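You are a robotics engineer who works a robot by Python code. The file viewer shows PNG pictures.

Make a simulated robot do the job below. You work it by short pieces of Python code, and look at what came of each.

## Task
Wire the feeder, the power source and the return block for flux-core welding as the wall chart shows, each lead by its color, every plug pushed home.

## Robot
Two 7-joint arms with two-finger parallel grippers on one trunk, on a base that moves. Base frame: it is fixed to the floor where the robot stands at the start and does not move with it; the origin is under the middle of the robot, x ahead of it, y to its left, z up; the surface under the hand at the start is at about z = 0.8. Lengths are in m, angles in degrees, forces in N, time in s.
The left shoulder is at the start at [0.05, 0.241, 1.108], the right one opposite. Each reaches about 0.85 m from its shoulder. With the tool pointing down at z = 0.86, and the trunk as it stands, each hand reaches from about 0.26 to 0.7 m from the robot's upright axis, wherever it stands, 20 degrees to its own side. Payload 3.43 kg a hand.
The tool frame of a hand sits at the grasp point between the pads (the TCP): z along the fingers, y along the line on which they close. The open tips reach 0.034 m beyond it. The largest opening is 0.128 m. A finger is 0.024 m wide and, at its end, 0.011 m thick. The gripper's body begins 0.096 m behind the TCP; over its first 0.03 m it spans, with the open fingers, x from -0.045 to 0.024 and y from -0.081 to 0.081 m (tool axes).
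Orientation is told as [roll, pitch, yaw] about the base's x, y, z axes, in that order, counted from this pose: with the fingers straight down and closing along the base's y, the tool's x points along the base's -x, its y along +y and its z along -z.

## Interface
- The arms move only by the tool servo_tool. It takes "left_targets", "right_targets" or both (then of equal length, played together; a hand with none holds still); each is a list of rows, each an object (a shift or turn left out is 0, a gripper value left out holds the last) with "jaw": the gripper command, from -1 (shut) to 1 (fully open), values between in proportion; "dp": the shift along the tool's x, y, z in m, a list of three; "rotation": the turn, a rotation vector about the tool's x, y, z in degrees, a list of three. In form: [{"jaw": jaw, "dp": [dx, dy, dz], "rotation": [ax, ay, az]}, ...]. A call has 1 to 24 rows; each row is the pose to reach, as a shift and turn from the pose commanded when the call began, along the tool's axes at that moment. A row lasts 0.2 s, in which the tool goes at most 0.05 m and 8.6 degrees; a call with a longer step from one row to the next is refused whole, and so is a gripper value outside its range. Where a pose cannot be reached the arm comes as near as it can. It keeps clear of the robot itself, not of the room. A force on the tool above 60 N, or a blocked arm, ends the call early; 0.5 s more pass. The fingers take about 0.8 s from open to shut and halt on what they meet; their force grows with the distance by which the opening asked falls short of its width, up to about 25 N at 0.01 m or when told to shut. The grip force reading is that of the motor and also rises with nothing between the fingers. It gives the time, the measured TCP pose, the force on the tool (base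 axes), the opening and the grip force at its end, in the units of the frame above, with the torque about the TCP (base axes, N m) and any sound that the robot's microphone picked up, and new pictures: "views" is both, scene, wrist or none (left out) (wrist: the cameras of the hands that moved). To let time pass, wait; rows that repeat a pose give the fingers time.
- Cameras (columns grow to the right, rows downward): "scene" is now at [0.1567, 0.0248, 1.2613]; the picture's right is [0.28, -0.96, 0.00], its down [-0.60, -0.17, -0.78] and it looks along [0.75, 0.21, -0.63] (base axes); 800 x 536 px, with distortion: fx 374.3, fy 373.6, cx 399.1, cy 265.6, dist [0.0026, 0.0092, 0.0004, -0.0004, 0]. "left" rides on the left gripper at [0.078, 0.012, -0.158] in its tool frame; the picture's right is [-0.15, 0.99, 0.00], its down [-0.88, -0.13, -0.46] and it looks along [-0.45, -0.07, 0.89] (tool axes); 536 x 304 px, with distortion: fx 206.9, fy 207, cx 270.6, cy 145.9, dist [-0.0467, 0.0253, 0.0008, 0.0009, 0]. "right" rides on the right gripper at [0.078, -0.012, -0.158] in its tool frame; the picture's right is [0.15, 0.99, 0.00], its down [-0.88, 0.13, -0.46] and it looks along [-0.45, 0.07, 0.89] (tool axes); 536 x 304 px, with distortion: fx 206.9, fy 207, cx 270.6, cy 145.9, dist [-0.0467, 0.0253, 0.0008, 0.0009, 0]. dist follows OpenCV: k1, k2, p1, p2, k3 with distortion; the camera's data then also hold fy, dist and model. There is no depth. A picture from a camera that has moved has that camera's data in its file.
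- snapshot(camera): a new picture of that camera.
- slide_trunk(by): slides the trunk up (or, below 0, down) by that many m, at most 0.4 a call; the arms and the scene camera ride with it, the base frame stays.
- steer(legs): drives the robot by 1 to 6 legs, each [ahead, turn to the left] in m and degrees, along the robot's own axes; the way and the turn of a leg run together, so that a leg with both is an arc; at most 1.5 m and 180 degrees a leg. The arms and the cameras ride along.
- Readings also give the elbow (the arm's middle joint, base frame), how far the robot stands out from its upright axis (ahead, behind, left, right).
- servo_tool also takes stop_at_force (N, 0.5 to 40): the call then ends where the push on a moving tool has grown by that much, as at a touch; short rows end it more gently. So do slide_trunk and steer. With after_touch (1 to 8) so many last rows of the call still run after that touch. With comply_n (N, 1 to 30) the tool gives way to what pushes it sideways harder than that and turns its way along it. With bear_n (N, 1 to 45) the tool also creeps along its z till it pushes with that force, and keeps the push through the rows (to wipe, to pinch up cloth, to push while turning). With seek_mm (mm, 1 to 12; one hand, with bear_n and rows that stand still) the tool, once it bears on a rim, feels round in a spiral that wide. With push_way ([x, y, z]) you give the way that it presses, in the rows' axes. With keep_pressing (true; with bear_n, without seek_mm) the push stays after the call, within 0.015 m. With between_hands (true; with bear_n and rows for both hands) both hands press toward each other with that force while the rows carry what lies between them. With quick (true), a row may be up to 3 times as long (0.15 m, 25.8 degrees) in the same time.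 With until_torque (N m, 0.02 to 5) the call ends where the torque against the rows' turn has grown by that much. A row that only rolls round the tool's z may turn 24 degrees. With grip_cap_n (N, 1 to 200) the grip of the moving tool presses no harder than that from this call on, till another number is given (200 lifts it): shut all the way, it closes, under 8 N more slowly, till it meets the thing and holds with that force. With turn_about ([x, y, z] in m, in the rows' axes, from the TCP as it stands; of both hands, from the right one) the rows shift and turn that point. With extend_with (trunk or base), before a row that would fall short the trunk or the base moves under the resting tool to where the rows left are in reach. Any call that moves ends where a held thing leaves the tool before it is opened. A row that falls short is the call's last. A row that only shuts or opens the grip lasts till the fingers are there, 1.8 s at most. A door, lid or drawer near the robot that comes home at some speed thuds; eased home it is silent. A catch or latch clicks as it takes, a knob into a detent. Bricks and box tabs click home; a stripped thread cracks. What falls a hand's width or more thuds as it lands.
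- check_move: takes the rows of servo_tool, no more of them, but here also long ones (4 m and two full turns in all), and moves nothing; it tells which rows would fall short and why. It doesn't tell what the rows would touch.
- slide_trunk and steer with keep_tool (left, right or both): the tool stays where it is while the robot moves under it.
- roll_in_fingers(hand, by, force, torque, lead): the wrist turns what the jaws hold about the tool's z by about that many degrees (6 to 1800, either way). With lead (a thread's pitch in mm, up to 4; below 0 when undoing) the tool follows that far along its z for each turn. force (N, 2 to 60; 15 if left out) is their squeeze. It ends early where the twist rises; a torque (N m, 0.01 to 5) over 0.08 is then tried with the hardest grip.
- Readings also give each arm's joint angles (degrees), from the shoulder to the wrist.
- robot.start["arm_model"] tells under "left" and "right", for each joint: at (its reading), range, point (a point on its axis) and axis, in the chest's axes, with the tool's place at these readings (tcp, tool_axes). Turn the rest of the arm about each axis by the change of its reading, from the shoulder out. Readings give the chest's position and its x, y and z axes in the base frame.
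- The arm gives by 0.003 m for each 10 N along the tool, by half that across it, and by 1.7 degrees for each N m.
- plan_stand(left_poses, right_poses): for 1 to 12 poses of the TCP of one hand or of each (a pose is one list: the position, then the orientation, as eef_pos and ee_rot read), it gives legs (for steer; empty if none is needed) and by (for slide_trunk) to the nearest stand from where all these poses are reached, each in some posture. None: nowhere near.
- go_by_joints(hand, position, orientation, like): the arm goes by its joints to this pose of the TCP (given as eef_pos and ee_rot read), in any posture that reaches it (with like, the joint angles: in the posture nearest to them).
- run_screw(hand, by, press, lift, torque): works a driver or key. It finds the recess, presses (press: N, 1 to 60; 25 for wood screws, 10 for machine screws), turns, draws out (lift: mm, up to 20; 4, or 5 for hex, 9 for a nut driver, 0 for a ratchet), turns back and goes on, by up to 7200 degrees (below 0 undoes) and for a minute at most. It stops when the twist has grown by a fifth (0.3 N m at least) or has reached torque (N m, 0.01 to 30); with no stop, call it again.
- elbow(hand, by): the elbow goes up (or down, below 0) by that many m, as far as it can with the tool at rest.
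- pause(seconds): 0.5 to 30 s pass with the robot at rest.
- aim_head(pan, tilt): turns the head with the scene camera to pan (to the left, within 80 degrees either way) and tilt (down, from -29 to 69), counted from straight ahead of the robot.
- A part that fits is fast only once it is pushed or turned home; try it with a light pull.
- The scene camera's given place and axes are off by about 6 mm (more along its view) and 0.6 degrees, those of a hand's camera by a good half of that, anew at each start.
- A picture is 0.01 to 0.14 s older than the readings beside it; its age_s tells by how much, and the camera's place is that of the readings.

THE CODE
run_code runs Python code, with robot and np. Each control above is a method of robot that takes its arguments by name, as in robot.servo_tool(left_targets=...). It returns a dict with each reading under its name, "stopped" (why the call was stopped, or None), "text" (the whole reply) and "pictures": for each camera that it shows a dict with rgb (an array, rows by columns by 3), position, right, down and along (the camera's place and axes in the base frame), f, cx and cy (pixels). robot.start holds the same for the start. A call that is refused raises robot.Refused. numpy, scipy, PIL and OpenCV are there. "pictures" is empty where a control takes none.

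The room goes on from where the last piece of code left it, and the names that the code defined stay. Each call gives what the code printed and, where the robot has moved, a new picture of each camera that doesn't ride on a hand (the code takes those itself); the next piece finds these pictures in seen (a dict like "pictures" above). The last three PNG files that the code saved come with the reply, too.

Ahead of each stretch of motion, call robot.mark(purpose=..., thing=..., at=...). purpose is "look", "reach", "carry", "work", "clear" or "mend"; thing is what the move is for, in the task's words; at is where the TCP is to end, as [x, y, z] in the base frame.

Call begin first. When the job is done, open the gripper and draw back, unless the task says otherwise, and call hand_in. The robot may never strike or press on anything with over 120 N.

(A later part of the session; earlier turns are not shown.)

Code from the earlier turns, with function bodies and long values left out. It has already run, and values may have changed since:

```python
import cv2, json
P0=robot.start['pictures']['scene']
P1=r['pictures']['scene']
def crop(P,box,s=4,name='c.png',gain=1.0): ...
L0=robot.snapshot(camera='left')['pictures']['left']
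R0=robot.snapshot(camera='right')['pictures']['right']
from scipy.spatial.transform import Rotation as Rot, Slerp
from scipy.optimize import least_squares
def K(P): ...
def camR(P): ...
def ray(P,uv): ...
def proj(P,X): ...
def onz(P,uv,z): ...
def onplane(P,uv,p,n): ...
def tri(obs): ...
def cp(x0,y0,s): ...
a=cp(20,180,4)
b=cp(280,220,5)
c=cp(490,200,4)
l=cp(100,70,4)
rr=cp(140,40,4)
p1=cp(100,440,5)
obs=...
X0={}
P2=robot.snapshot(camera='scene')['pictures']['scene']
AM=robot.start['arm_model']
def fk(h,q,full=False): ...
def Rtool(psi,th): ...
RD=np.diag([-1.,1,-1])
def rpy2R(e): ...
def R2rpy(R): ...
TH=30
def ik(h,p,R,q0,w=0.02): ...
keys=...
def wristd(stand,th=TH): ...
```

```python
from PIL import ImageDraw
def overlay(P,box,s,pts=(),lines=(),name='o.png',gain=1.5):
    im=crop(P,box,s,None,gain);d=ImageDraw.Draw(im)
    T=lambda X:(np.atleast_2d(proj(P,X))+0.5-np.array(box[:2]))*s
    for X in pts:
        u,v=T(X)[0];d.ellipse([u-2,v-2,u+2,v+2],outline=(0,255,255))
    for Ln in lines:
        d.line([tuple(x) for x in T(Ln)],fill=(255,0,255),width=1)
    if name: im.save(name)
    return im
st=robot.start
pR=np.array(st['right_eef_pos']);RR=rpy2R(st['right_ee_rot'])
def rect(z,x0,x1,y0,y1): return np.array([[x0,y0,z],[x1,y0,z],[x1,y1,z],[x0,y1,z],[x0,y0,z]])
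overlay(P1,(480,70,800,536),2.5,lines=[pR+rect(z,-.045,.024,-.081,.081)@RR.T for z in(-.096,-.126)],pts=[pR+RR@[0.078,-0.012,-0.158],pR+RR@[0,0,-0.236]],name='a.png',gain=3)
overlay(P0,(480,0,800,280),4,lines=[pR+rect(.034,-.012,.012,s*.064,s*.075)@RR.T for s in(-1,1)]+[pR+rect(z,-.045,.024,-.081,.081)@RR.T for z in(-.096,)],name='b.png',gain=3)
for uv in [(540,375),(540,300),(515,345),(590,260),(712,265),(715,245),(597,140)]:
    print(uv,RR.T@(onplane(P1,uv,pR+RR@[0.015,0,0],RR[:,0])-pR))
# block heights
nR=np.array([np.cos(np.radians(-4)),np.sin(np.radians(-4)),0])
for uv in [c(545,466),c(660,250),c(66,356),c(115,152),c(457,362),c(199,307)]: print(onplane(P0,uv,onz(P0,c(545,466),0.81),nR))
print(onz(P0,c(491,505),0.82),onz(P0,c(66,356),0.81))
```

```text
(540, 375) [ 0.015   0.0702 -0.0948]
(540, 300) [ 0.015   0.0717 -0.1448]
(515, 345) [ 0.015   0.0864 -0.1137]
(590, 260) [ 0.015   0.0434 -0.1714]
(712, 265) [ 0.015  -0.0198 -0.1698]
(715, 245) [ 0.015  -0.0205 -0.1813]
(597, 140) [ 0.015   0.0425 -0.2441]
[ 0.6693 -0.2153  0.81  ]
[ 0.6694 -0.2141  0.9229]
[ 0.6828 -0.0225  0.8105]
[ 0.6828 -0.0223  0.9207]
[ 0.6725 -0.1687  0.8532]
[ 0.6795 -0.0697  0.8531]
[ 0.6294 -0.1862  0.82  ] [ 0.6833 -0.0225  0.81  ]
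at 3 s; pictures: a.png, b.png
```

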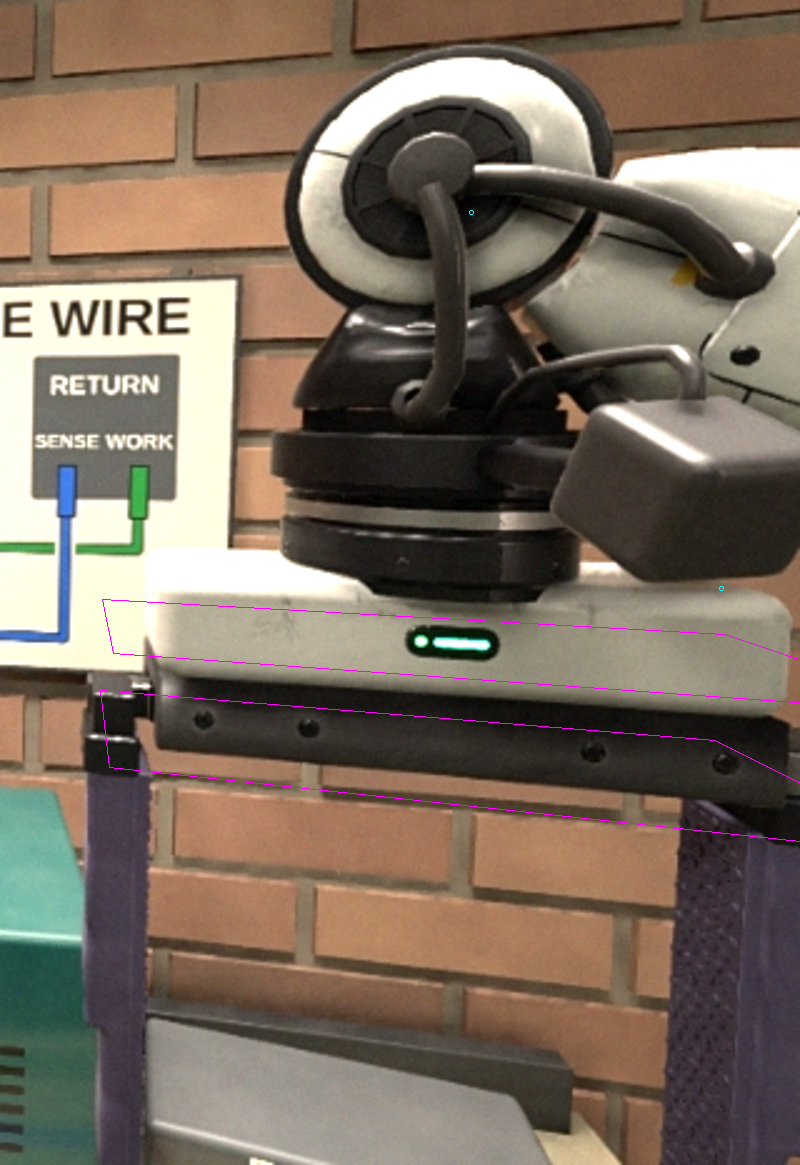

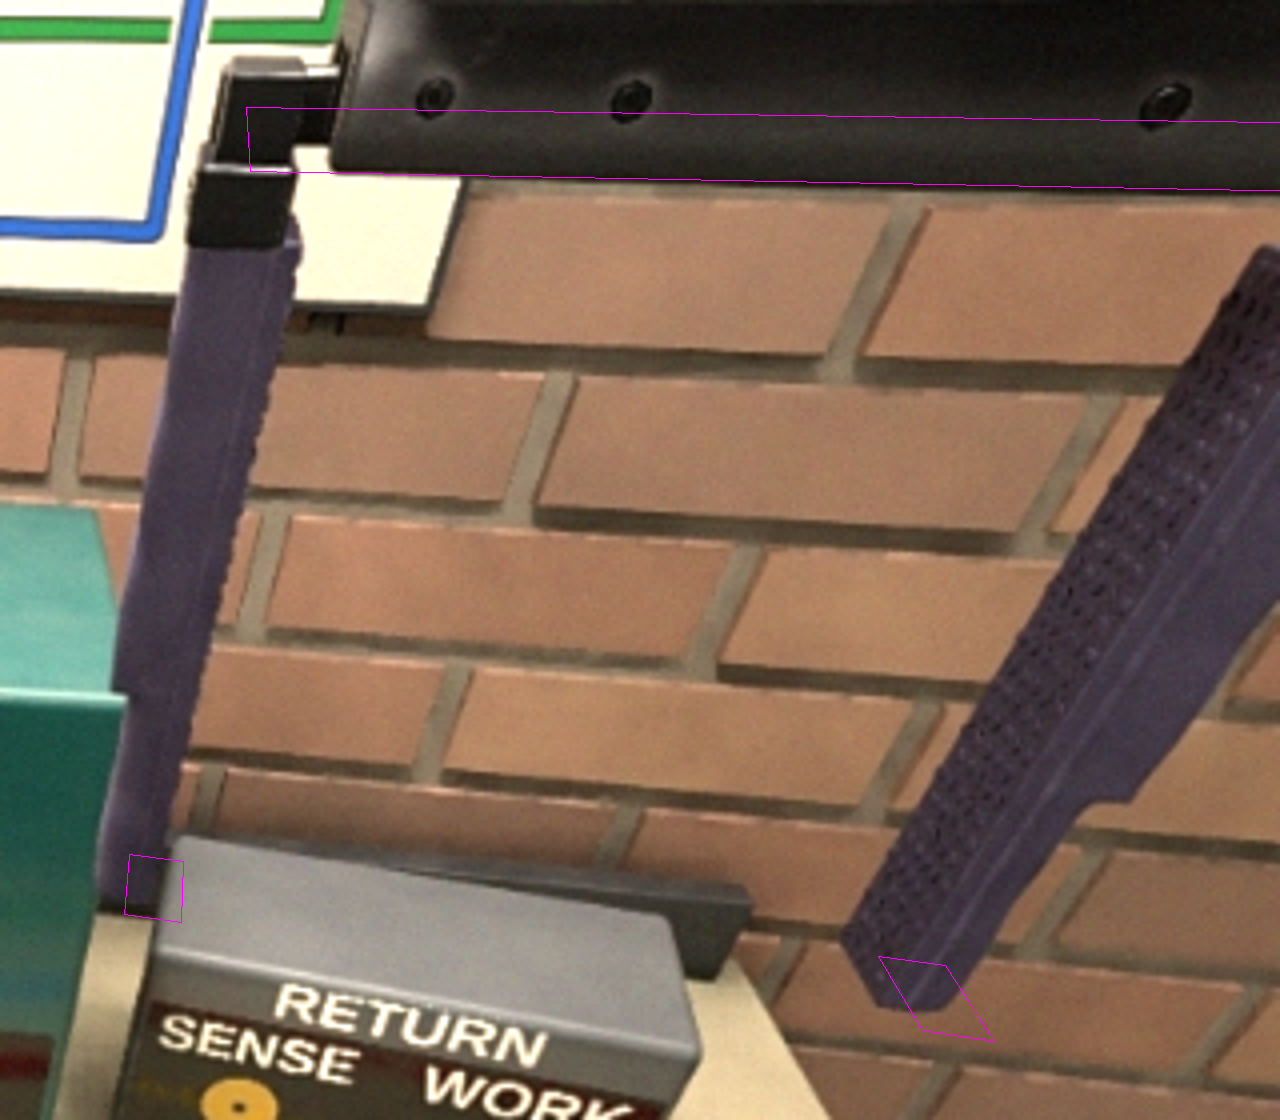

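```python
TH=20
def keypose(k,psi,th=TH,back=0):
    R=Rtool(psi,th);p=X0[k].copy()
    if '_' in k: p[0]-=0.02+back;p[2]=0.855
    else: p[2]=0.815+back
    return p-0.025*R[:,2],R
def study(stand,verbose=True):
    x,y,hd,z=stand;Rb=Rot.from_euler('z',hd,degrees=True).as_matrix();o=np.array([x,y,z]);res=[]
    for h in keys:
        q=np.array(AM[h]['at'])
        for k,psi in keys[h]:
            for back in (0.1,0):
                p,R=keypose(k,psi,back=back)
                q,e,m=ik(h,Rb.T@(p-o),Rb.T@R,q)
                res.append((round(e,1),int(m)))
                if verbose and back==0: print(h,k,np.round(q),res[-2:],np.round(Rb@fk(h,q,True)[2][3]+o,2))
    return res
import time;t=time.time()
for s_ in [(0.11,0.01,8,1.16),(0.08,0.12,3,1.16)]:
    print(s_,wristd(s_,20));study(s_)
print(time.time()-t)
```

```text
(0.11, 0.01, 8, 1.16) [0.48 0.44 0.46 0.56 0.52 0.49 0.39 0.45 0.45 0.57 0.36 0.49 0.35 0.39 0.26 0.36]
left bL [-53. 118.  15.  84. -89.  55. -75.] [(np.float64(0.0), 30), (np.float64(0.0), 12)] [0.22 0.54 1.24]
left F_SENSE [ -55.  131.   27.   95.  -75.   36. -159.] [(np.float64(0.0), 24), (np.float64(0.0), 10)] [0.28 0.51 1.26]
left rL [-59. 143.  16.  91. -78.  51. -55.] [(np.float64(0.0), 4), (np.float64(0.0), 3)] [0.32 0.47 1.28]
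left F_POWER [ -66.  145.  -11.   52. -164.  -45.  -58.] [(np.float64(0.0), 4), (np.float64(0.0), 0)] [0.34 0.47 1.24]
left yL [-64. 142.  13.  71. -65.  50. -77.] [(np.float64(0.0), 6), (np.float64(0.0), 1)] [0.33 0.47 1.25]
left F_CONTROL [ -53.  147.  -10.   80. -164.  -27.  -59.] [(np.float64(0.0), 0), (np.float64(2.3), 0)] [0.32 0.46 1.3 ]
left gL [ -27.  117.  -13.  108. -100.   51.  -61.] [(np.float64(0.0), 4), (np.float64(0.0), 30)] [0.17 0.54 1.27]
left S_PLUS [ -66.  147.   59.  119. -103.   50.  -93.] [(np.float64(11.1), 0), (np.float64(13.4), 0)] [0.35 0.44 1.26]
right yR [  92.   36. -111.   93. -100.   88.  -29.] [(np.float64(0.0), 16), (np.float64(0.0), 27)] [ 0.48 -0.35  1.16]
right S_CONTROL [  81.  -23.  -90.   54. -119.   83. -100.] [(np.float64(0.7), 0), (np.float64(0.6), 0)] [ 0.44 -0.05  1.11]
right rR [  94.   55. -115.  116. -105.   88.  -22.] [(np.float64(0.0), 18), (np.float64(0.0), 26)] [ 0.42 -0.44  1.17]
right S_MINUS [  87.   -3.  -98.   81. -112.   81.  -92.] [(np.float64(0.0), 17), (np.float64(0.0), 20)] [ 0.49 -0.14  1.14]
right bR [  96.   31. -116.  118.  -96.   87.    3.] [(np.float64(0.0), 22), (np.float64(0.0), 25)] [ 0.48 -0.33  1.18]
right R_SENSE [  97.   35. -110.  107. -110.   72.  -91.] [(np.float64(0.0), 16), (np.float64(0.0), 36)] [ 0.48 -0.35  1.19]
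right gR [  93.   41. -118.  136. -103.   90.   11.] [(np.float64(0.0), 3), (np.float64(0.0), 7)] [ 0.46 -0.38  1.17]
right R_WORK [ 111.   48. -128.  114. -108.   60.  -97.] [(np.float64(0.0), 8), (np.float64(0.0), 19)] [ 0.43 -0.41  1.23]
(0.08, 0.12, 3, 1.16) [0.42 0.41 0.43 0.5  0.48 0.45 0.33 0.51 0.48 0.51 0.41 0.45 0.36 0.41 0.28 0.41]
left bL [-47. 121.  11. 101. -94.  58. -54.] [(np.float64(0.0), 28), (np.float64(0.0), 18)] [0.24 0.63 1.26]
left F_SENSE [ -56.  138.   29.  102.  -86.   36. -134.] [(np.float64(0.0), 19), (np.float64(0.0), 8)] [0.31 0.57 1.28]
left rL [-63. 143.  29.  97. -85.  61. -39.] [(np.float64(0.0), 4), (np.float64(0.0), 3)] [0.34 0.56 1.26]
left F_POWER [ -54.  147.  -13.   76. -164.  -29.  -55.] [(np.float64(0.0), 1), (np.float64(1.4), 0)] [0.33 0.55 1.3 ]
left yL [-61. 144.  15.  84. -71.  52. -58.] [(np.float64(0.0), 5), (np.float64(0.0), 2)] [0.34 0.55 1.27]
left F_CONTROL [ -52.  133.   18.   93.  -68.   32. -162.] [(np.float64(0.0), 4), (np.float64(0.0), 10)] [0.29 0.59 1.28]
left gL [ -31.  113.   -2.  122. -108.   64.  -41.] [(np.float64(0.0), 17), (np.float64(0.0), 21)] [0.18 0.65 1.25]
left S_PLUS [ -66.  147.   61.  118. -102.   47.  -89.] [(np.float64(17.7), 0), (np.float64(19.6), 0)] [0.36 0.53 1.26]
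right yR [  89.   41. -107.   84. -104.   86.  -47.] [(np.float64(0.0), 18), (np.float64(0.0), 29)] [ 0.4  -0.29  1.15]
right S_CONTROL [  89.   -9. -100.   72. -108.   76.  -98.] [(np.float64(0.0), 13), (np.float64(0.0), 13)] [ 0.44 -0.03  1.15]
right rR [  87.   62. -105.  104. -110.   88.  -45.] [(np.float64(0.0), 19), (np.float64(0.0), 27)] [ 0.32 -0.37  1.15]
right S_MINUS [  87.   11.  -97.   92. -113.   79.  -99.] [(np.float64(0.0), 28), (np.float64(0.0), 33)] [ 0.45 -0.14  1.14]
right bR [  95.   46. -115.  116. -103.   88.  -17.] [(np.float64(0.0), 20), (np.float64(0.0), 27)] [ 0.38 -0.32  1.17]
right R_SENSE [ 110.   38. -129.  102. -100.   55. -106.] [(np.float64(0.0), 12), (np.float64(0.0), 18)] [ 0.39 -0.28  1.24]
right gR [ 100.   59. -125.  133. -110.   87.  -15.] [(np.float64(0.0), 7), (np.float64(0.0), 11)] [ 0.33 -0.37  1.18]
right R_WORK [  98.   58. -112.  103. -106.   63. -123.] [(np.float64(0.0), 18), (np.float64(0.0), 35)] [ 0.34 -0.36  1.18]
3.3928542137145996
at 3 s; pictures: none, as the robot has not moved
```

```python
Q0={'left':np.array([80,60,-100,100,-105,80,-45.]),'right':np.array(AM['right']['at'])}
def study(stand):
    x,y,hd,z=stand;Rb=Rot.from_euler('z',hd,degrees=True).as_matrix();o=np.array([x,y,z])
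    for h in keys:
        q=Q0[h].copy()
        for k,psi in keys[h]:
            res=[]
            for back in (0.1,0):
                p,R=keypose(k,psi,back=back)
                q,e,m=ik(h,Rb.T@(p-o),Rb.T@R,q,w=0.3)
                res.append((float(round(e,1)),int(m)))
            print(h,k,np.round(q),res,np.round(Rb@fk(h,q,True)[2][3]+o,2))
for s_ in [(0.08,0.12,3,1.109),(0.08,0.12,3,1.2)]:
    print(s_);study(s_)
print(tri([(P2,(128,455)),(L0,(385,27))]))
for uv in [(20,85),(72,197),(0,220)]:
    print([onz(P2,uv,z) for z in (0.8,1.0)])
for uv in [(420,45),(530,55),(470,22),(515,137)]:
    print([onz(L0,uv,z) for z in (0.8,1.0)])
```

```text
(0.08, 0.12, 3, 1.109)
left bL [  80.   80.  -88.  103. -111.   92.  -63.] [(0.0, 10), (0.0, 22)] [0.17 0.67 1.1 ]
left F_SENSE [  91.   59.  -93.  103. -103.   72. -140.] [(0.0, 18), (0.0, 31)] [0.28 0.63 1.11]
left rL [  97.   55. -108.  100. -102.   92.  -42.] [(0.0, 16), (0.0, 23)] [0.3  0.62 1.13]
left F_POWER [  99.   70. -105.   82.  -90.   65. -172.] [(0.5, 0), (1.6, 0)] [0.22 0.65 1.12]
left yL [  93.   60. -103.   87. -105.   90.  -59.] [(0.0, 16), (0.0, 25)] [0.28 0.63 1.11]
left F_CONTROL [  87.   67.  -88.   94.  -98.   71. -158.] [(0.0, 18), (0.0, 13)] [0.24 0.65 1.1 ]
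left gL [ -15.  112.   -8.  125. -101.   71.  -47.] [(0.0, 19), (0.0, 18)] [0.15 0.65 1.22]
left S_PLUS [-66. 147.  67. 116. -98.  53. -92.] [(16.3, 0), (18.2, 0)] [0.36 0.53 1.21]
right yR [  97.   42. -109.   86.  -99.   89.  -48.] [(0.0, 19), (0.0, 25)] [ 0.4  -0.3   1.13]
right S_CONTROL [  96.   -9. -100.   73. -101.   78.  -99.] [(0.0, 13), (0.0, 14)] [ 0.44 -0.03  1.14]
right rR [  95.   63. -105.  106. -106.   93.  -47.] [(0.0, 14), (0.0, 22)] [ 0.31 -0.38  1.12]
right S_MINUS [  99.   10. -103.   93. -101.   75.  -99.] [(0.0, 32), (0.0, 33)] [ 0.45 -0.14  1.16]
right bR [ 102.   47. -114.  119.  -96.   92.  -18.] [(0.0, 17), (0.0, 22)] [ 0.37 -0.32  1.15]
right R_SENSE [  95.   46.  -99.  103. -106.   76. -113.] [(0.0, 18), (0.0, 38)] [ 0.38 -0.31  1.13]
right gR [  98.   64. -111.  135. -103.   97.  -19.] [(0.0, 8), (0.0, 8)] [ 0.31 -0.38  1.12]
right R_WORK [  92.   60.  -94.  104. -106.   75. -127.] [(0.0, 17), (0.0, 39)] [ 0.33 -0.37  1.11]
(0.08, 0.12, 3, 1.2)
left bL [  65.   76.  -86.   98. -117.   81.  -59.] [(0.0, 21), (0.0, 34)] [0.19 0.66 1.16]
left F_SENSE [  79.   57.  -94.  100. -112.   63. -138.] [(0.0, 21), (0.0, 33)] [0.28 0.62 1.16]
left rL [  81.   52. -104.   95. -111.   85.  -41.] [(0.0, 22), (0.0, 29)] [0.31 0.61 1.16]
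left F_POWER [  91.   67. -110.   78.  -90.   51. -172.] [(0.2, 0), (1.5, 0)] [0.24 0.65 1.2 ]
left yL [  78.   57.  -98.   81. -112.   81.  -57.] [(0.0, 24), (0.0, 33)] [0.29 0.62 1.16]
left F_CONTROL [  77.   65.  -90.   91. -104.   59. -157.] [(0.0, 21), (0.0, 14)] [0.25 0.64 1.17]
left gL [  44.   85.  -71.  119. -123.   82.  -48.] [(0.0, 18), (0.0, 24)] [0.14 0.67 1.17]
left S_PLUS [  84.   -7. -102.   70. -112.   76.  -93.] [(0.0, 18), (0.0, 15)] [0.42 0.32 1.17]
right yR [  83.   39. -105.   81. -108.   83.  -47.] [(0.0, 25), (0.0, 31)] [ 0.4  -0.29  1.16]
right S_CONTROL [  83.  -10. -101.   70. -113.   75.  -98.] [(0.0, 12), (0.0, 13)] [ 0.44 -0.03  1.16]
right rR [  78.   60. -100.  101. -115.   85.  -44.] [(0.0, 21), (0.0, 30)] [ 0.32 -0.37  1.16]
right S_MINUS [  87.    9. -104.   90. -114.   72.  -97.] [(0.0, 31), (0.0, 32)] [ 0.45 -0.13  1.18]
right bR [  85.   46. -111.  113. -110.   88.  -17.] [(0.0, 22), (0.0, 26)] [ 0.38 -0.31  1.17]
right R_SENSE [  83.   44.  -98.  100. -117.   69. -111.] [(0.0, 21), (0.0, 44)] [ 0.39 -0.31  1.17]
right gR [  77.   61. -107.  129. -120.   92.  -18.] [(0.0, 8), (0.0, 15)] [ 0.32 -0.37  1.16]
right R_WORK [  78.   58.  -93.  101. -115.   66. -125.] [(0.0, 20), (0.0, 43)] [ 0.33 -0.36  1.16]
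(array([0.2128, 0.9128, 0.0555]), [array([-4. ,  3.6]), array([-0.7,  2.4])])
[array([0.8815, 1.5168, 0.8   ]), array([0.5564, 0.856 , 1.    ])]
[array([0.5134, 0.8603, 0.8   ]), array([0.3517, 0.4911, 1.    ])]
[array([0.415 , 0.9156, 0.8   ]), array([0.297 , 0.5218, 1.    ])]
[array([0.2433, 0.6414, 0.8   ]), array([0.222 , 0.5116, 1.    ])]
[array([0.3094, 0.9091, 0.8   ]), array([0.2645, 0.6838, 1.    ])]
[array([0.2106, 0.7475, 0.8   ]), array([0.201 , 0.5798, 1.    ])]
[array([0.5438, 0.9664, 0.8   ]), array([0.4154, 0.7206, 1.    ])]
at 3 s; pictures: none, as the robot has not moved
```

```python
def ik_e(h,p,R,q0,ez):
    def f(q):
        pp,RR,pts=fk(h,q,True)
        return np.r_[(pp-p)*100,Rot.from_matrix(RR@R.T).as_rotvec()*30,(pts[3][2]-ez)*10]
    s=least_squares(f,q0,max_nfev=60);return s.x,np.linalg.norm(s.fun)
for stand in [(0.07,0.16,3,1.19),(0.07,0.16,8,1.19)]:
  x,y,hd,z=stand;Rb=Rot.from_euler('z',hd,degrees=True).as_matrix();o=np.array([x,y,z]);print(stand)
  for k,psi,q in [('F_POWER',-3,[80,60,-90,85,-100,60,-160]),('S_PLUS',7,[84,-7,-102,70,-112,76,-93]),('gL',94,[44,85,-71,119,-123,82,-48])]:
    p,R=keypose(k,psi);q=np.array(q,float)
    for ez in (0.05,0,-0.05,-0.1,-0.15,-0.2):
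        q,e=ik_e('left',Rb.T@(p-o),Rb.T@R,q,ez);print(k,ez,np.round(q),round(e,2))
```

```text
(0.07, 0.16, 3, 1.19)
F_POWER 0.05 [ 111.   58. -141.   79.  -73.   41. -173.] 0.0
F_POWER 0 [  93.   64. -111.   79.  -89.   52. -171.] 0.0
F_POWER -0.05 [  68.   65.  -76.   79. -101.   63. -172.] 0.0
F_POWER -0.1 [  49.   60.  -45.   79. -112.   73. -175.] 0.0
F_POWER -0.15 [  38.   50.  -22.   79. -125.   84. -181.] 0.0
F_POWER -0.2 [  34.   35.    0.   79. -144.   95. -192.] 0.0
S_PLUS 0.05 [ 103.  -25. -132.   58.  -73.   55.  -97.] 0.0
S_PLUS 0 [  91.  -18. -112.   58.  -97.   68.  -96.] 0.0
S_PLUS -0.05 [  81.  -15.  -95.   58. -116.   79.  -99.] 0.0
S_PLUS -0.1 [  69.  -16.  -78.   58. -136.   88. -106.] 0.0
S_PLUS -0.15 [  56.  -21.  -56.   58. -162.   96. -118.] 0.0
S_PLUS -0.2 [  43.  -33.  -31.   58. -195.   96. -135.] 0.26
gL 0.05 [ 124.   69. -158.  122. -113.   70.  -33.] 0.0
gL 0 [  99.   78. -127.  122. -118.   81.  -38.] 0.0
gL -0.05 [  42.   79.  -64.  122. -123.   90.  -44.] 0.0
gL -0.1 [  11.   72.  -28.  122. -129.   99.  -50.] 0.0
gL -0.15 [   1.   62.  -13.  122. -137.  107.  -58.] 0.0
gL -0.2 [  -2.   50.   -4.  122. -147.  114.  -68.] 0.0
(0.07, 0.16, 8, 1.19)
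F_POWER 0.05 [ 107.   48. -139.   73.  -67.   41. -177.] 0.0
F_POWER 0 [  92.   55. -111.   73.  -86.   52. -173.] 0.0
F_POWER -0.05 [  74.   56.  -81.   73. -100.   63. -173.] 0.0
F_POWER -0.1 [  57.   52.  -53.   73. -113.   73. -177.] 0.0
F_POWER -0.15 [  46.   43.  -28.   73. -128.   84. -183.] 0.0
F_POWER -0.2 [  40.   25.    0.   73. -152.   96. -197.] 0.0
S_PLUS 0.05 [ 105.  -36. -143.   49.  -55.   51. -107.] 0.0
S_PLUS 0 [  92.  -26. -116.   49.  -92.   66. -102.] 0.0
S_PLUS -0.05 [  80.  -23.  -96.   49. -115.   77. -104.] 0.0
S_PLUS -0.1 [  68.  -24.  -75.   49. -140.   87. -112.] 0.0
S_PLUS -0.15 [  50.  -33.  -42.   49. -181.   93. -129.] 0.0
S_PLUS -0.2 [  45.  -38.  -31.   50. -194.   92. -135.] 0.46
gL 0.05 [ 115.   62. -147.  119. -111.   70.  -34.] 0.0
gL 0 [  95.   70. -122.  119. -116.   80.  -39.] 0.0
gL -0.05 [  63.   72.  -85.  119. -122.   90.  -44.] 0.0
gL -0.1 [  34.   68.  -51.  119. -128.   99.  -50.] 0.0
gL -0.15 [  18.   60.  -30.  119. -136.  107.  -58.] 0.0
gL -0.2 [  10.   49.  -16.  119. -147.  115.  -68.] 0.0
at 3 s; pictures: none, as the robot has not moved
```

```python
def margin(h,q):
    rg=np.array(AM[h]['range']);m=np.minimum(q-rg[:,0],rg[:,1]-q);m[3]=min(m[3],q[3]-25);return m.min()
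out=[];t=time.time()
for x in (0.0,0.04,0.08):
 for y in (0.12,0.16,0.2,0.24,0.28):
  for hd in (-20,-12,-5,2):
    Rb=Rot.from_euler('z',hd,degrees=True).as_matrix();o=np.array([x,y,1.17]);ms=[]
    for h,k,psi,th,q in [('left','F_POWER',-3,20,[80,60,-90,85,-100,60,-160]),('left','S_PLUS',7,25,[84,-7,-102,70,-112,76,-93]),('right','S_CONTROL',7,20,[84,-7,-102,70,-112,76,-93]),('right','yR',-84,20,[83,39,-105,81,-108,83,-47]),('right','R_WORK',-4,20,[78,58,-93,101,-115,66,-125])]:
        p,R=keypose(k,psi,th)
        q,e=ik_e(h,Rb.T@(p-o),Rb.T@R,np.array(q,float),-0.04);ms.append(int(margin(h,q)) if e<0.05 else -99)
    out.append((min(ms),x,y,hd,ms))
for o_ in sorted(out,reverse=True)[:15]: print(o_)
print(time.time()-t)
```

```text
(11, 0.04, 0.24, -12, [15, 12, 14, 11, 13])
(10, 0.08, 0.2, -5, [10, 12, 19, 29, 29])
(7, 0.08, 0.24, -20, [15, 25, 7, 15, 14])
(7, 0.04, 0.2, -5, [7, 10, 16, 31, 24])
(6, 0.08, 0.28, -20, [20, 17, 14, 9, 6])
(6, 0.04, 0.2, -12, [7, 21, 6, 15, 20])
(4, 0.08, 0.28, -12, [25, 4, 24, 29, 12])
(3, 0.08, 0.24, -5, [18, 3, 26, 31, 22])
(3, 0.0, 0.2, -5, [3, 5, 12, 7, 18])
(2, 0.08, 0.2, 2, [9, 2, 28, 27, 31])
(2, 0.08, 0.16, -5, [2, 20, 11, 27, 36])
(1, 0.08, 0.16, 2, [1, 11, 20, 26, 38])
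(1, 0.04, 0.28, -12, [22, 1, 21, 5, 6])
(0, 0.08, 0.2, -20, [7, 25, 0, 18, 20])
(0, 0.08, 0.16, -12, [0, 27, 2, 29, 32])
4.861399412155151
at 3 s; pictures: none, as the robot has not moved
```

```python
robot.mark(purpose='reach',thing='leads',at=[0.484,0.091,1.2])
r=robot.steer(legs=[[0,74],[0.22,0],[0,-81]])
print(r['stopped'],r['robot x, y, heading'])
r=robot.slide_trunk(by=0.07)
r=robot.aim_head(pan=9,tilt=48)
print(r['text'])
P3=robot.snapshot(camera='scene')['pictures']['scene']
sL=robot.snapshot(camera='left');print(sL.keys())
L1=sL['pictures']['left']
R1=robot.snapshot(camera='right')['pictures']['right']
crop(L1,(0,0,536,304),2,'l.png',1.3);crop(R1,(0,0,536,304),2,'r.png',1.3)
last=r
```

```text
None [0.0579, 0.2095, -8.1]
clock: 13.9
left_eef_pos: [0.358, 0.4389, 1.2726]
left_ee_rot: [-0.1, 0.0, -8.2]
left_ft_force: [0.3, -0.5, -0.2]
left_moment: [-0.05, 0.02, -0.02]
left_width: 0.1281
left_gripper_force: 0.1
left_joint angles: [1.7, 132.8, 45.1, 107.7, -31.5, 108.0, -134.3]
left_elbow: [0.1844, 0.6588, 1.4027]
right_eef_pos: [0.4828, 0.084, 1.2]
right_ee_rot: [-0.1, 0.0, -8.3]
right_ft_force: [0.2, 0.4, 0.2]
right_moment: [0.0, -0.01, -0.01]
right_width: 0.1281
right_gripper_force: 0.0
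right_joint angles: [113.2, 17.0, -74.1, 79.4, -70.4, 115.1, -110.0]
right_elbow: [0.3401, -0.1449, 1.3032]
trunk travel left (down, up): [-0.35, 0.051]
robot x, y, heading: [0.0579, 0.2094, -8.1]
stands out: [0.48, 0.28, 0.533, 0.382]
chest position: [0.0631, 0.2117, 1.1786]
chest axes: [[0.9898, -0.1427, 0.0], [0.1427, 0.9898, 0.0], [0.0, 0.0, 1.0]]
head pan, tilt: [9.1, 48.0]
dict_keys(['stopped', 'text', 'taken', 'pictures'])
at 14 s; pictures: scene, l.png, r.png
```

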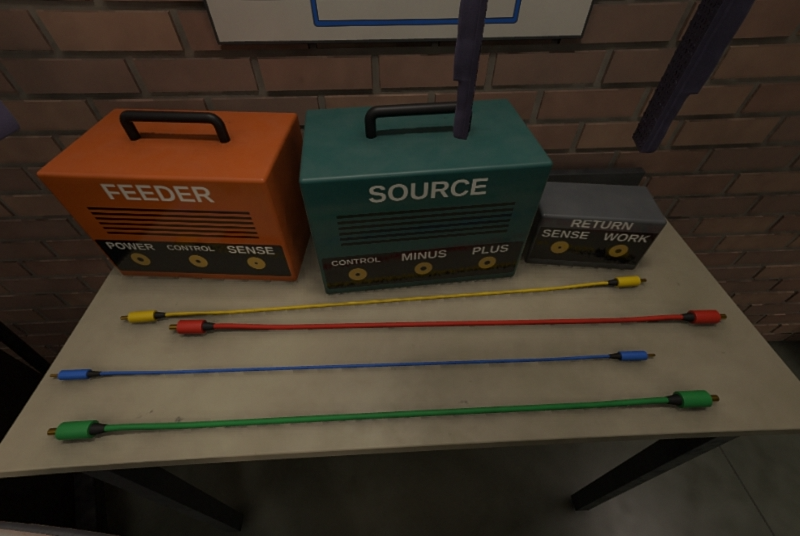

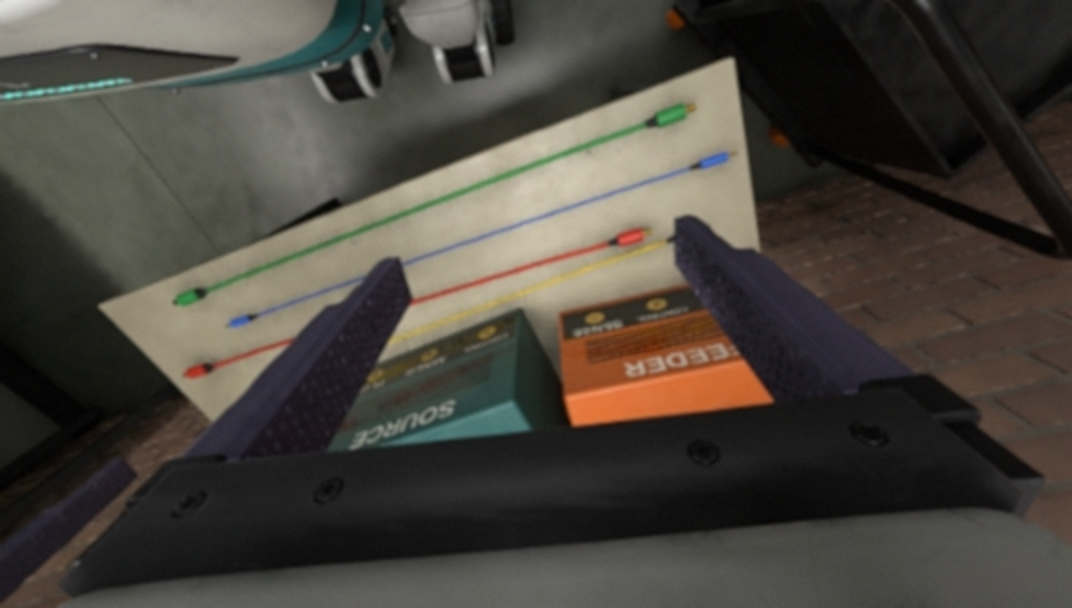

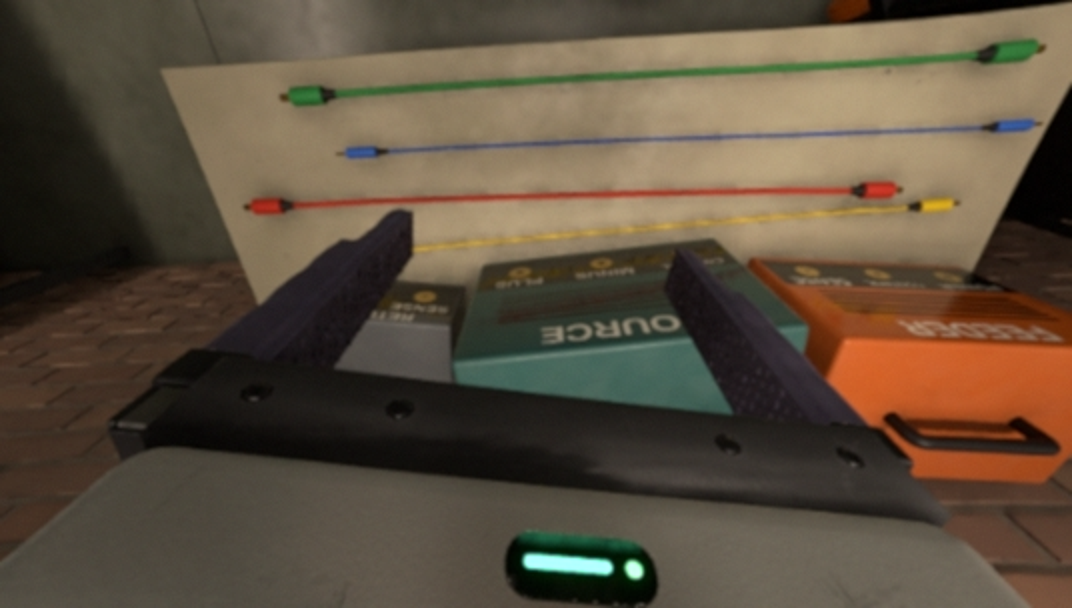

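```python
from scipy import ndimage as ndi
MNT={'scene':np.zeros(6),'left':np.zeros(6),'right':np.zeros(6)};ODO=np.zeros(3)
for P in (P0,P1,P2,P3): P['cam']='scene'
for P in (L0,L1): P['cam']='left'
for P in (R0,R1): P['cam']='right'
for P in (P0,P1,P2,L0,R0): P['old']=True
def cor(P,mnt=None,odo=None):
    m=(mnt or MNT)[P['cam']];od=ODO if odo is None else odo
    R=camR(P);p=P['position']+R@m[:3];R=R@Rot.from_rotvec(m[3:]).as_matrix()
    if P.get('old'):
        Rz=Rot.from_rotvec([0,0,od[2]]).as_matrix();p=Rz@p+[od[0],od[1],0];R=Rz@R
    Q=dict(P);Q.update(position=p,right=R[:,0],down=R[:,1],along=R[:,2]);return Q
def dirv(psi): return np.array([np.cos(np.radians(psi)),np.sin(np.radians(psi)),0])
ZZ=np.array([0,0,1.])
PSI={'F':-3,'S':7,'R':-4}
def rays(P,uv):
    n=cv2.undistortPointsIter(np.array(uv,float).reshape(-1,1,2),K(P),np.array(P['dist'],float),None,None,(3,50,1e-9))[:,0]
    d=np.c_[n,np.ones(len(n))]@camR(P).T;return d/np.linalg.norm(d,axis=1)[:,None]
def ringfit(P,X,psi,R_=0.014,srch=7,ret=False):
    n=dirv(psi);e1=np.cross(ZZ,n);u0=proj(P,X)
    J=np.array([proj(P,X+e1*1e-3)-u0,proj(P,X+ZZ*1e-3)-u0]).T*1e3;Ji=np.linalg.inv(J)
    im=P['rgb'].astype(float);ch=(im[...,0]+im[...,1])/2-im[...,2];ch=np.minimum(ch,(im[...,1]-im[...,2])*1.3)
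    w=int(np.abs(J).max()*R_*1.6)+srch+3;x0,y0=np.round(u0).astype(int)
    ys,xs=np.mgrid[max(y0-w,0):min(y0+w+1,im.shape[0]),max(x0-w,0):min(x0+w+1,im.shape[1])];v=ch[ys,xs]
    def rad(u): d=np.stack([xs-u[0],ys-u[1]],-1)@Ji.T;return np.linalg.norm(d,axis=-1),d
    best=max(((v[rad(u0+[i,j])[0]<R_].mean(),i,j) for i in range(-srch,srch+1) for j in range(-srch,srch+1)))
    u1=u0+best[1:];m=ndi.binary_dilation(rad(u1)[0]<R_*1.15,iterations=2)
    def f(x):
        r_,d=rad(x[:2]);g=np.linalg.norm((d/(r_[...,None]+1e-9))@Ji,axis=-1)+1e-9
        S=lambda R:0.5*(1+np.tanh((R-r_)/g/x[6]))
        return (x[4]+x[5]*(S(x[2]*1e-3)-S(x[3]*1e-3))-v)[m]
    s=least_squares(f,[u1[0]+.01,u1[1]+.01,R_*1e3,3.5,np.percentile(v,30),best[0],1.2],loss='soft_l1',f_scale=4)
    return s.x[:2],s.x[2:],np.std(s.fun)
vis={'P0':'F_POWER F_CONTROL F_SENSE S_CONTROL S_MINUS S_PLUS R_SENSE R_WORK','P1':'F_POWER F_CONTROL F_SENSE','L0':'F_SENSE S_CONTROL S_MINUS S_PLUS R_SENSE','R0':'F_CONTROL F_SENSE S_PLUS R_SENSE R_WORK','L1':'F_CONTROL F_SENSE S_CONTROL S_MINUS','R1':'F_CONTROL F_SENSE S_MINUS S_PLUS R_SENSE'}
vis['P2']=vis['P3']=vis['P0']
OBS=[]
for nm,ks in vis.items():
    P=globals()[nm]
    for k in ks.split():
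        u,x,e=ringfit(P,X0[k],PSI[k[0]]);print(nm,k,np.round(u,1),np.round(u-proj(P,X0[k]),1),np.round(x,1),round(e,1));OBS.append((P,k,u))
crop(P3,(30,290,250,460),5,'a.png',1.8);crop(P3,(580,250,760,430),5,'b.png',1.8)
```

```text
P0 F_POWER [166.4 224.9] [-0.7 -0.2] [15.1  3.9  2.7 43.1  1.5] 3.0
P0 F_CONTROL [207.4 232.9] [-1.  -0.6] [14.5  2.7 10.2 34.7  1.5] 2.3
P0 F_SENSE [251.3 241.7] [-1.3 -0.5] [14.9  0.6  7.7 41.5  1.7] 2.2
P0 S_CONTROL [331.2 265. ] [-0.4  0.7] [14.3  3.2  6.7 44.6  1.6] 1.4
P0 S_MINUS [393.  270.7] [-0.6  0.8] [14.2  4.8  7.7 39.6  1.5] 2.1
P0 S_PLUS [457.3 276.6] [-3.6 -0.8] [14.2  4.9  6.1 40.3  1.8] 2.1
P0 R_SENSE [539.4 276.2] [-4.4 -0.7] [14.1  1.8  5.6 41.4  1.8] 1.6
P0 R_WORK [604.  290.2] [-3.9 -1.8] [14.5  4.6  5.8 39.7  1.5] 3.1
P1 F_POWER [136.5 496.1] [ 1.  -2.3] [14.9  4.4  2.5 46.5  1.7] 2.9
P1 F_CONTROL [180.2 507.9] [ 0.7 -2.8] [14.8  3.2  7.7 39.6  1.6] 1.4
P1 F_SENSE [228.1 520.8] [ 0.2 -2.7] [14.6  2.2  9.6 39.6  1.5] 2.0
L0 F_SENSE [345.1 192.7] [0.1 1.1] [14.7 -8.9  9.4 43.7  1.6] 1.9
L0 S_CONTROL [288.2 193.1] [-0.1  0.6] [15.5 -6.2  8.3 44.3  1.6] 2.1
L0 S_MINUS [254.4 200.4] [-0.3  0.5] [15.5 -2.  10.2 37.2  1.5] 2.1
L0 S_PLUS [222.2 207.5] [-0.1  0.9] [16.1 -7.2  7.8 37.3  1.6] 1.8
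L0 R_SENSE [186.6 220. ] [-0.6  1. ] [ 14.9 -78.6   5.9  41.3   1.6] 2.6
R0 F_CONTROL [480.  191.8] [-1.5 -1.1] [  10.6 -327.     7.7   51.3    3.7] 2.1
R0 F_SENSE [447.  186.3] [-1.5 -1.5] [  11.1 -455.9   11.    52.2    3. ] 2.4
R0 S_PLUS [306.  170.2] [-1.8 -1. ] [15.4 -0.6  9.8 45.1  1.8] 2.5
R0 R_SENSE [252.3 176.2] [-2.1 -0.7] [14.2 -3.6 10.1 42.3  1.7] 2.0
R0 R_WORK [212.8 169.1] [-3.  -0.7] [17.4 -6.2  5.5 47.   2.2] 3.3
L1 F_CONTROL [327.8 151.8] [0.9 0.8] [ 15.2 -11.6  10.4  39.9   1.5] 2.7
L1 F_SENSE [296.9 158.5] [0.6 0.4] [      10.  -3322985.3      -18.5      124.4        5.6] 2.5
L1 S_CONTROL [243.1 165.8] [1.4 0.9] [ 17.1 -86.1   9.7  38.2   1.6] 2.3
L1 S_MINUS [213.8 177.5] [1.2 1.6] [  15.6 -319.    11.2   28.2    1.6] 2.2
R1 F_CONTROL [438.  136.6] [-1.   0.6] [    10.8 -30002.2     12.      44.5      3.1] 2.5
R1 F_SENSE [403.2 135.2] [-0.6  0.2] [  10.2 -751.2    9.3   60.2    3.4] 2.5
R1 S_MINUS [300.3 131.8] [-1.2  2.5] [ 15.2 -17.9  14.9  28.8   1.7] 1.7
R1 S_PLUS [259.9 136.6] [0.7 2. ] [16.4 -9.  18.4 22.   1.5] 2.0
R1 R_SENSE [212.  148.1] [0.4 1.5] [ 13.6 -79.2  14.4  32.7   1.5] 1.7
P2 F_POWER [192.  162.6] [-1.3  0.1] [14.9  3.8  5.5 38.7  1.3] 2.9
P2 F_CONTROL [232.2 172.3] [-1.5 -0.2] [14.8  2.4  9.  35.7  1.5] 2.2
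P2 F_SENSE [275.3 182.8] [-1.7  0. ] [14.7  0.8  9.2 40.   1.6] 2.3
P2 S_CONTROL [354.3 209.4] [-1.1  1.5] [14.3  3.1  6.2 45.1  1.6] 1.3
P2 S_MINUS [416.4 217.7] [-1.4  1.6] [14.1  4.6  7.2 40.6  1.5] 2.0
P2 S_PLUS [481.6 226.5] [-4.4 -0.2] [14.2  5.   8.  36.3  1.5] 2.1
P2 R_SENSE [566.9 230. ] [-5.5  0. ] [14.2  1.6  5.8 40.   1.7] 1.4
P2 R_WORK [633.8 247.2] [-5.  -1.2] [14.4  4.7  7.2 38.5  1.5] 3.5
P3 F_POWER [140.1 258.7] [-1.3 -1.5] [14.8  4.5  6.9 35.9  1.5] 1.7
P3 F_CONTROL [197.9 260.6] [-2.  -1.8] [14.7  3.   6.4 45.1  1.6] 1.8
P3 F_SENSE [255.8 262.6] [-2.5 -1.4] [14.7  1.3  6.4 47.5  1.6] 1.2
P3 S_CONTROL [357.3 274.1] [-3.9 -1.6] [14.4  3.4  7.8 39.9  1.7] 2.9
P3 S_MINUS [423.  268.1] [-5.  -1.7] [14.4  4.7  8.2 36.8  1.6] 2.4
P3 S_PLUS [486.7 262.3] [-7.2 -2.3] [14.5  4.7  9.  35.2  1.4] 2.9
P3 R_SENSE [559.4 246.7] [-8.5 -2.5] [14.1  1.5  7.4 40.1  1.6] 2.3
P3 R_WORK [617.8 250.4] [-7.4 -3.1] [14.6  3.4  5.9 43.4  1.7] 4.0
at 14 s; pictures: a.png, b.png
```

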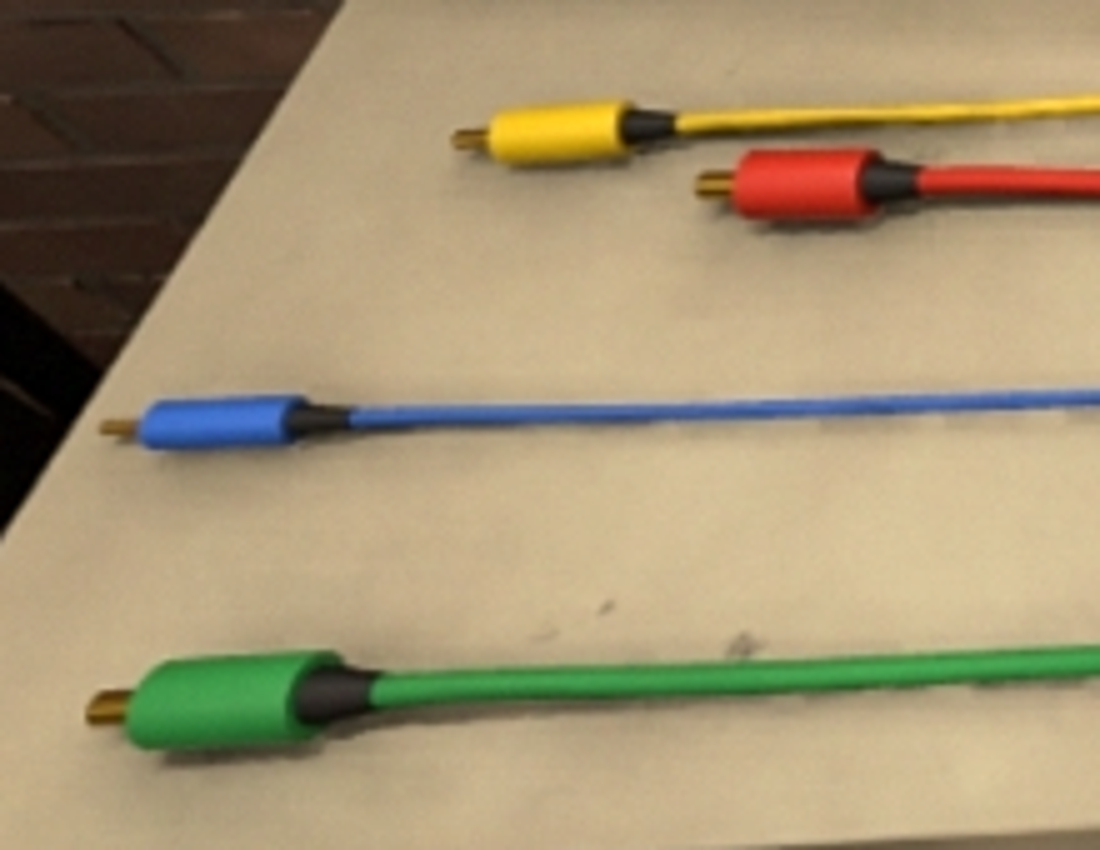

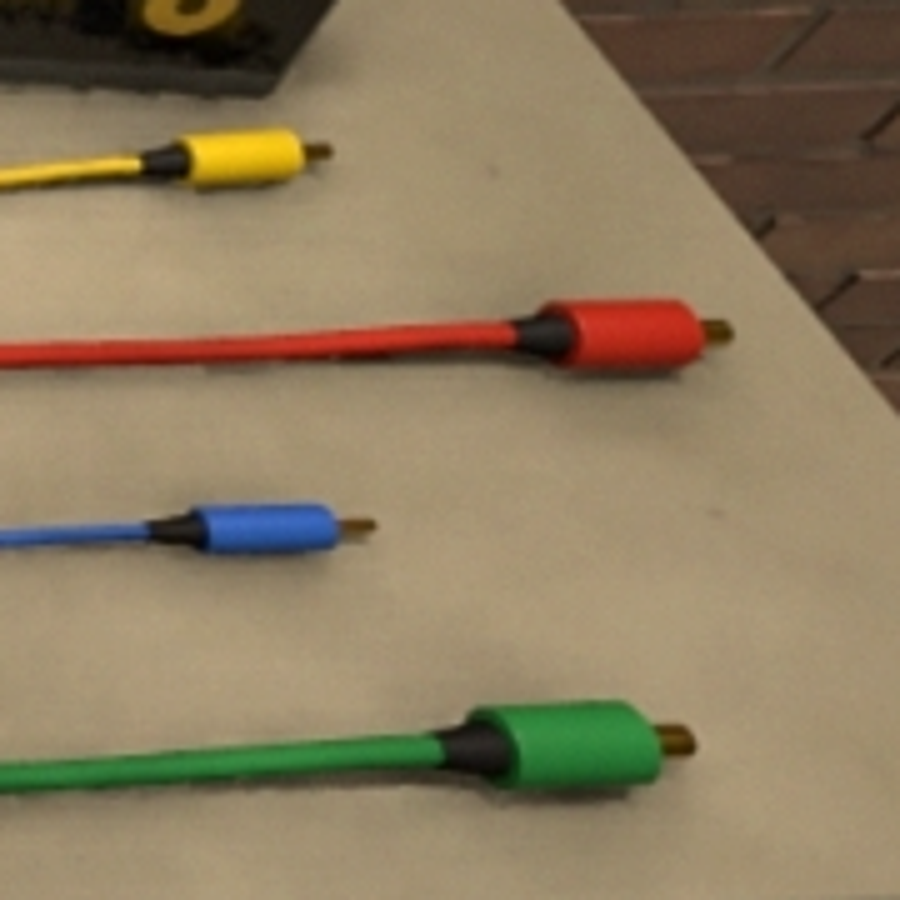

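```python
# dims: body r, body length, pin r, pin length, boot length, boot r0, cable r
DIM={'b':[.008,.044,.002,.016,.02,.005,.0025],'y':[.0105,.044,.0032,.014,.02,.0065,.0035],'r':[.0135,.046,.0045,.016,.02,.009,.005],'g':[.0135,.046,.0045,.016,.02,.009,.005]}
def axisv(psi,pit): return dirv(psi)*np.cos(np.radians(pit))+ZZ*np.sin(np.radians(pit))
ANG=np.linspace(0,2*np.pi,28,endpoint=False)
def circ(C,ax,r_):
    e1=np.cross(ZZ,ax);e1/=np.linalg.norm(e1);e2=np.cross(ax,e1)
    return C+r_*(np.outer(np.cos(ANG),e1)+np.outer(np.sin(ANG),e2))
def parts(C,ax,D):
    r_,L,rp,Lp,Lb,rb,rc=D
    seg=lambda s0,r0,s1,r1:np.r_[circ(C+ax*s0,ax,r0),circ(C+ax*s1,ax,r1)]
    return [np.r_[seg(L/2,rp,L/2+Lp-.0015,rp),circ(C+ax*(L/2+Lp),ax,rp*.6)],seg(-L/2,r_,L/2,r_),seg(-L/2-Lb,rc*1.1,-L/2,rb),seg(-L/2-Lb-.012,rc,-L/2-Lb,rc)]
def fproj(P,X):
    if '_R' not in P or P.get('_id')!=id(P): P['_R']=camR(P);P['_id']=id(P)
    c_=(X-P['position'])@P['_R'];x=c_[...,0]/c_[...,2];y=c_[...,1]/c_[...,2];k1,k2,p1_,p2_,k3=P['dist'];r2=x*x+y*y;g=1+k1*r2+k2*r2*r2
    return np.stack([P['f']*(x*g+2*p1_*x*y+p2_*(r2+2*x*x))+P['cx'],P['fy']*(y*g+p1_*(r2+2*y*y)+2*p2_*x*y)+P['cy']],-1)
from scipy.spatial import ConvexHull
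def sdf(uv,px):
    E=ConvexHull(uv).equations;return (px@E[:,:2].T+E[:,2]).max(1)
def hulls(P,C,ax,D):
    o=[]
    for X in parts(C,ax,D):
        v=ConvexHull(fproj(P,X)).vertices;o.append(X[np.r_[v,v[0]]])
    return o
class PV:
    def __init__(s,P,C,ax,D,pad=5,mask=None):
        s.P=P;uv=fproj(P,np.concatenate(parts(C,ax,D)[:3]));H,W=P['rgb'].shape[:2]
        x0,y0=np.maximum(uv.min(0)-pad-1,0).astype(int);x1,y1=np.minimum(uv.max(0)+pad+2,[W,H]).astype(int)
        ys,xs=np.mgrid[y0:y1,x0:x1];px=np.c_[xs.ravel(),ys.ravel()];px=px[sdf(uv,px)<pad]
        if mask is not None: px=px[mask[px[:,1],px[:,0]]]
        s.px=px;s.v=P['rgb'][px[:,1],px[:,0]].astype(float)
        bg=np.median(s.v[sdf(uv,px)>pad-2],0);bg/=np.linalg.norm(bg);s.W=np.eye(3)-0.7*np.outer(bg,bg);s.v=s.v@s.W
    def res(s,C,ax,D,blur=1.2,P=None):
        P=P or s.P;al=[0.5*(1-np.tanh(sdf(fproj(P,X),s.px)/blur)) for X in parts(C,ax,D)]
        sc=(P['position']-C)@ax;order=[0,1,2,3] if sc<0 else [3,2,1,0]
        w=[None]*4;rem=np.ones(len(s.px))
        for i in order[::-1]: w[i]=np.minimum(al[i],rem);rem=rem-w[i]
        u0,u1=fproj(P,np.array([C,C+ax*.01]));d=(u1-u0)/np.linalg.norm(u1-u0);t=(s.px-u0)@[-d[1],d[0]];t=t/(np.abs(t).max())
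        B=np.c_[rem,rem*t,w[0],w[1],w[1]*t,w[2],w[3]]
        co=np.linalg.solve(B.T@B+1e-3*np.eye(B.shape[1]),B.T@s.v);return (B@co-s.v).ravel()
PP={k:np.r_[X0[k],psi,0.] for h in keys for k,psi in keys[h] if '_' not in k}
def plug2d(P,k):
    x=PP[k];R=camR(P);D=DIM[k[0]];z=np.zeros(4)
    g=lambda z:(x[:3]+R@[z[0],z[1],0]*1e-3+(x[:3]-P['position'])*z[2]*.01,axisv(x[3]+z[3],x[4]))
    for pad,bl in ((12,3),(5,1.2)):
        pv=PV(P,*g(z),D,pad)
        s=least_squares(lambda z:np.r_[pv.res(*g(z),D,bl),z[2]*3,z[3]*3],z+1e-3,diff_step=None,x_scale=1.0,max_nfev=30);z=s.x
    return proj(P,g(z)[0]),z,np.std(s.fun)
allp='yL rL bL gL yR rR bR gR'
visp={'P0':allp,'P2':allp,'P3':allp,'L0':'gL bL gR','R0':'gR bR yR rL yL','L1':'gL bL rL gR bR rR','R1':'gL bL rL yL gR bR rR'}
t=time.time();OBP=[]
for nm,ks in visp.items():
    P=globals()[nm]
    for k in ks.split():
        u,z,e=plug2d(P,k);print(nm,k,np.round(u,1),np.round(z,1),round(e,1));OBP.append((P,k,u))
print(time.time()-t)
```

```text
P0 yL [151.2 270.1] [ 3.9 -0.5 19.7  1.3] 5.6
P0 rL [182.7 284.3] [ 1.9  0.2 24.9 -1.6] 6.6
P0 bL [ 81.8 301.3] [ 3.   1.2 19.2 -2.6] 4.9
P0 gL [ 60.9 340.7] [ 4.5  0.3 20.   0.1] 5.3
P0 yR [611.1 326.2] [-9.7 -2.7 22.6 -1.4] 4.5
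P0 rR [691.9 377.6] [-16.1  -0.6  32.2  -1.8] 4.9
P0 bR [588.2 397.8] [-7.8 -3.2 20.9  0.2] 4.7
P0 gR [643.7 457.1] [-13.5  -2.1  28.2  -0.4] 3.7
P2 yL [178.8 207.1] [ 2.4  0.6 19.1  1.4] 5.3
P2 rL [209.5 222.4] [ 0.8  1.7 24.2 -1.9] 7.0
P2 bL [115.6 233.8] [ 1.8  2.  18.2 -2.6] 4.9
P2 gL [ 99.2 269.7] [ 3.4  1.6 18.  -0.1] 5.3
P2 yR [636.8 284.2] [-11.4  -1.5  22.   -1.5] 4.6
P2 rR [715.6 338.8] [-19.3   0.6  32.4  -2. ] 4.8
P2 bR [605.3 351.9] [-9.4 -2.1 20.9  0.3] 4.5
P2 gR [655.4 410.1] [-16.   -1.2  28.4  -0.4] 3.7
P3 yL [142.9 316.3] [ 2.3 -5.3 21.1  0.7] 4.9
P3 rL [191.8 326.5] [-2.4 -5.  26.9 -2.1] 5.6
P3 bL [ 74.7 374.4] [ 3.6 -2.8 20.3 -2.8] 4.6
P3 gL [ 77.2 429.9] [ 5.1 -4.1 23.  -0.1] 4.8
P3 yR [626.5 281.3] [-17.6  -6.1  23.4  -1. ] 4.9
P3 rR [703.2 316.4] [-32.   -7.1  37.2  -2. ] 4.2
P3 bR [632.  355.6] [-16.   -7.1  23.    0.3] 4.1
P3 gR [691.9 398.9] [-27.3  -7.5  29.6  -0.5] 4.4
L0 gL [406.6  99. ] [-4.1 -0.4 17.3 -0.6] 3.7
L0 bL [420.6 123.2] [-2.2  0.9 14.7 -2.6] 3.0
L0 gR [125.7 152.8] [ 1.2 -6.  12.  -3.4] 3.5
R0 gR [211.2  63.1] [-2.5  1.3 22.7 -0.8] 3.2
R0 bR [232.8  96.3] [-4.6 -2.5 17.3  0.3] 3.2
R0 yR [210.7 147.6] [-4.4 -3.9 19.3 -1.1] 3.8
R0 rL [485.8 150.6] [-11.9  -2.4  24.6  -3.4] 5.8
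R0 yL [511.  160.9] [-10.9  -2.3  19.8   0.7] 5.2
L1 gL [334.4  57.4] [-4.7 -1.4 15.5 -0.3] 3.3
L1 bL [356.1  80. ] [-2.3  0.1 11.6 -3.6] 3.1
L1 rL [314.3 118.1] [ 4.8  2.  18.  -2.7] 4.7
L1 gR [ 94.5 147. ] [ 6.1 -4.5 13.2 -3.4] 4.0
L1 bR [120.5 159.8] [-1.5  1.6  7.6  0.8] 3.6
L1 rR [ 99.6 185.1] [13.   4.  18.1 -0.7] 4.4
R1 gL [503.2  25.8] [-6.5  0.1 21.3 -0.5] 3.8
R1 bL [505.   62.6] [-6.9  0.9 17.1 -3.2] 3.4
R1 rL [437.1  94.7] [-6.2  5.8 23.8 -3.4] 5.2
R1 yL [465.8 102.2] [-8.   4.8 18.9  0. ] 4.2
R1 gR [154.1  47.5] [ 9.6  9.  24.7 -0.8] 3.6
R1 bR [180.6  75.9] [ 1.7  3.7 17.3  0.3] 3.0
R1 rR [134.6 102.4] [10.7  9.1 26.3 -2. ] 4.6
20.511188745498657
at 14 s; pictures: none, as the robot has not moved
```

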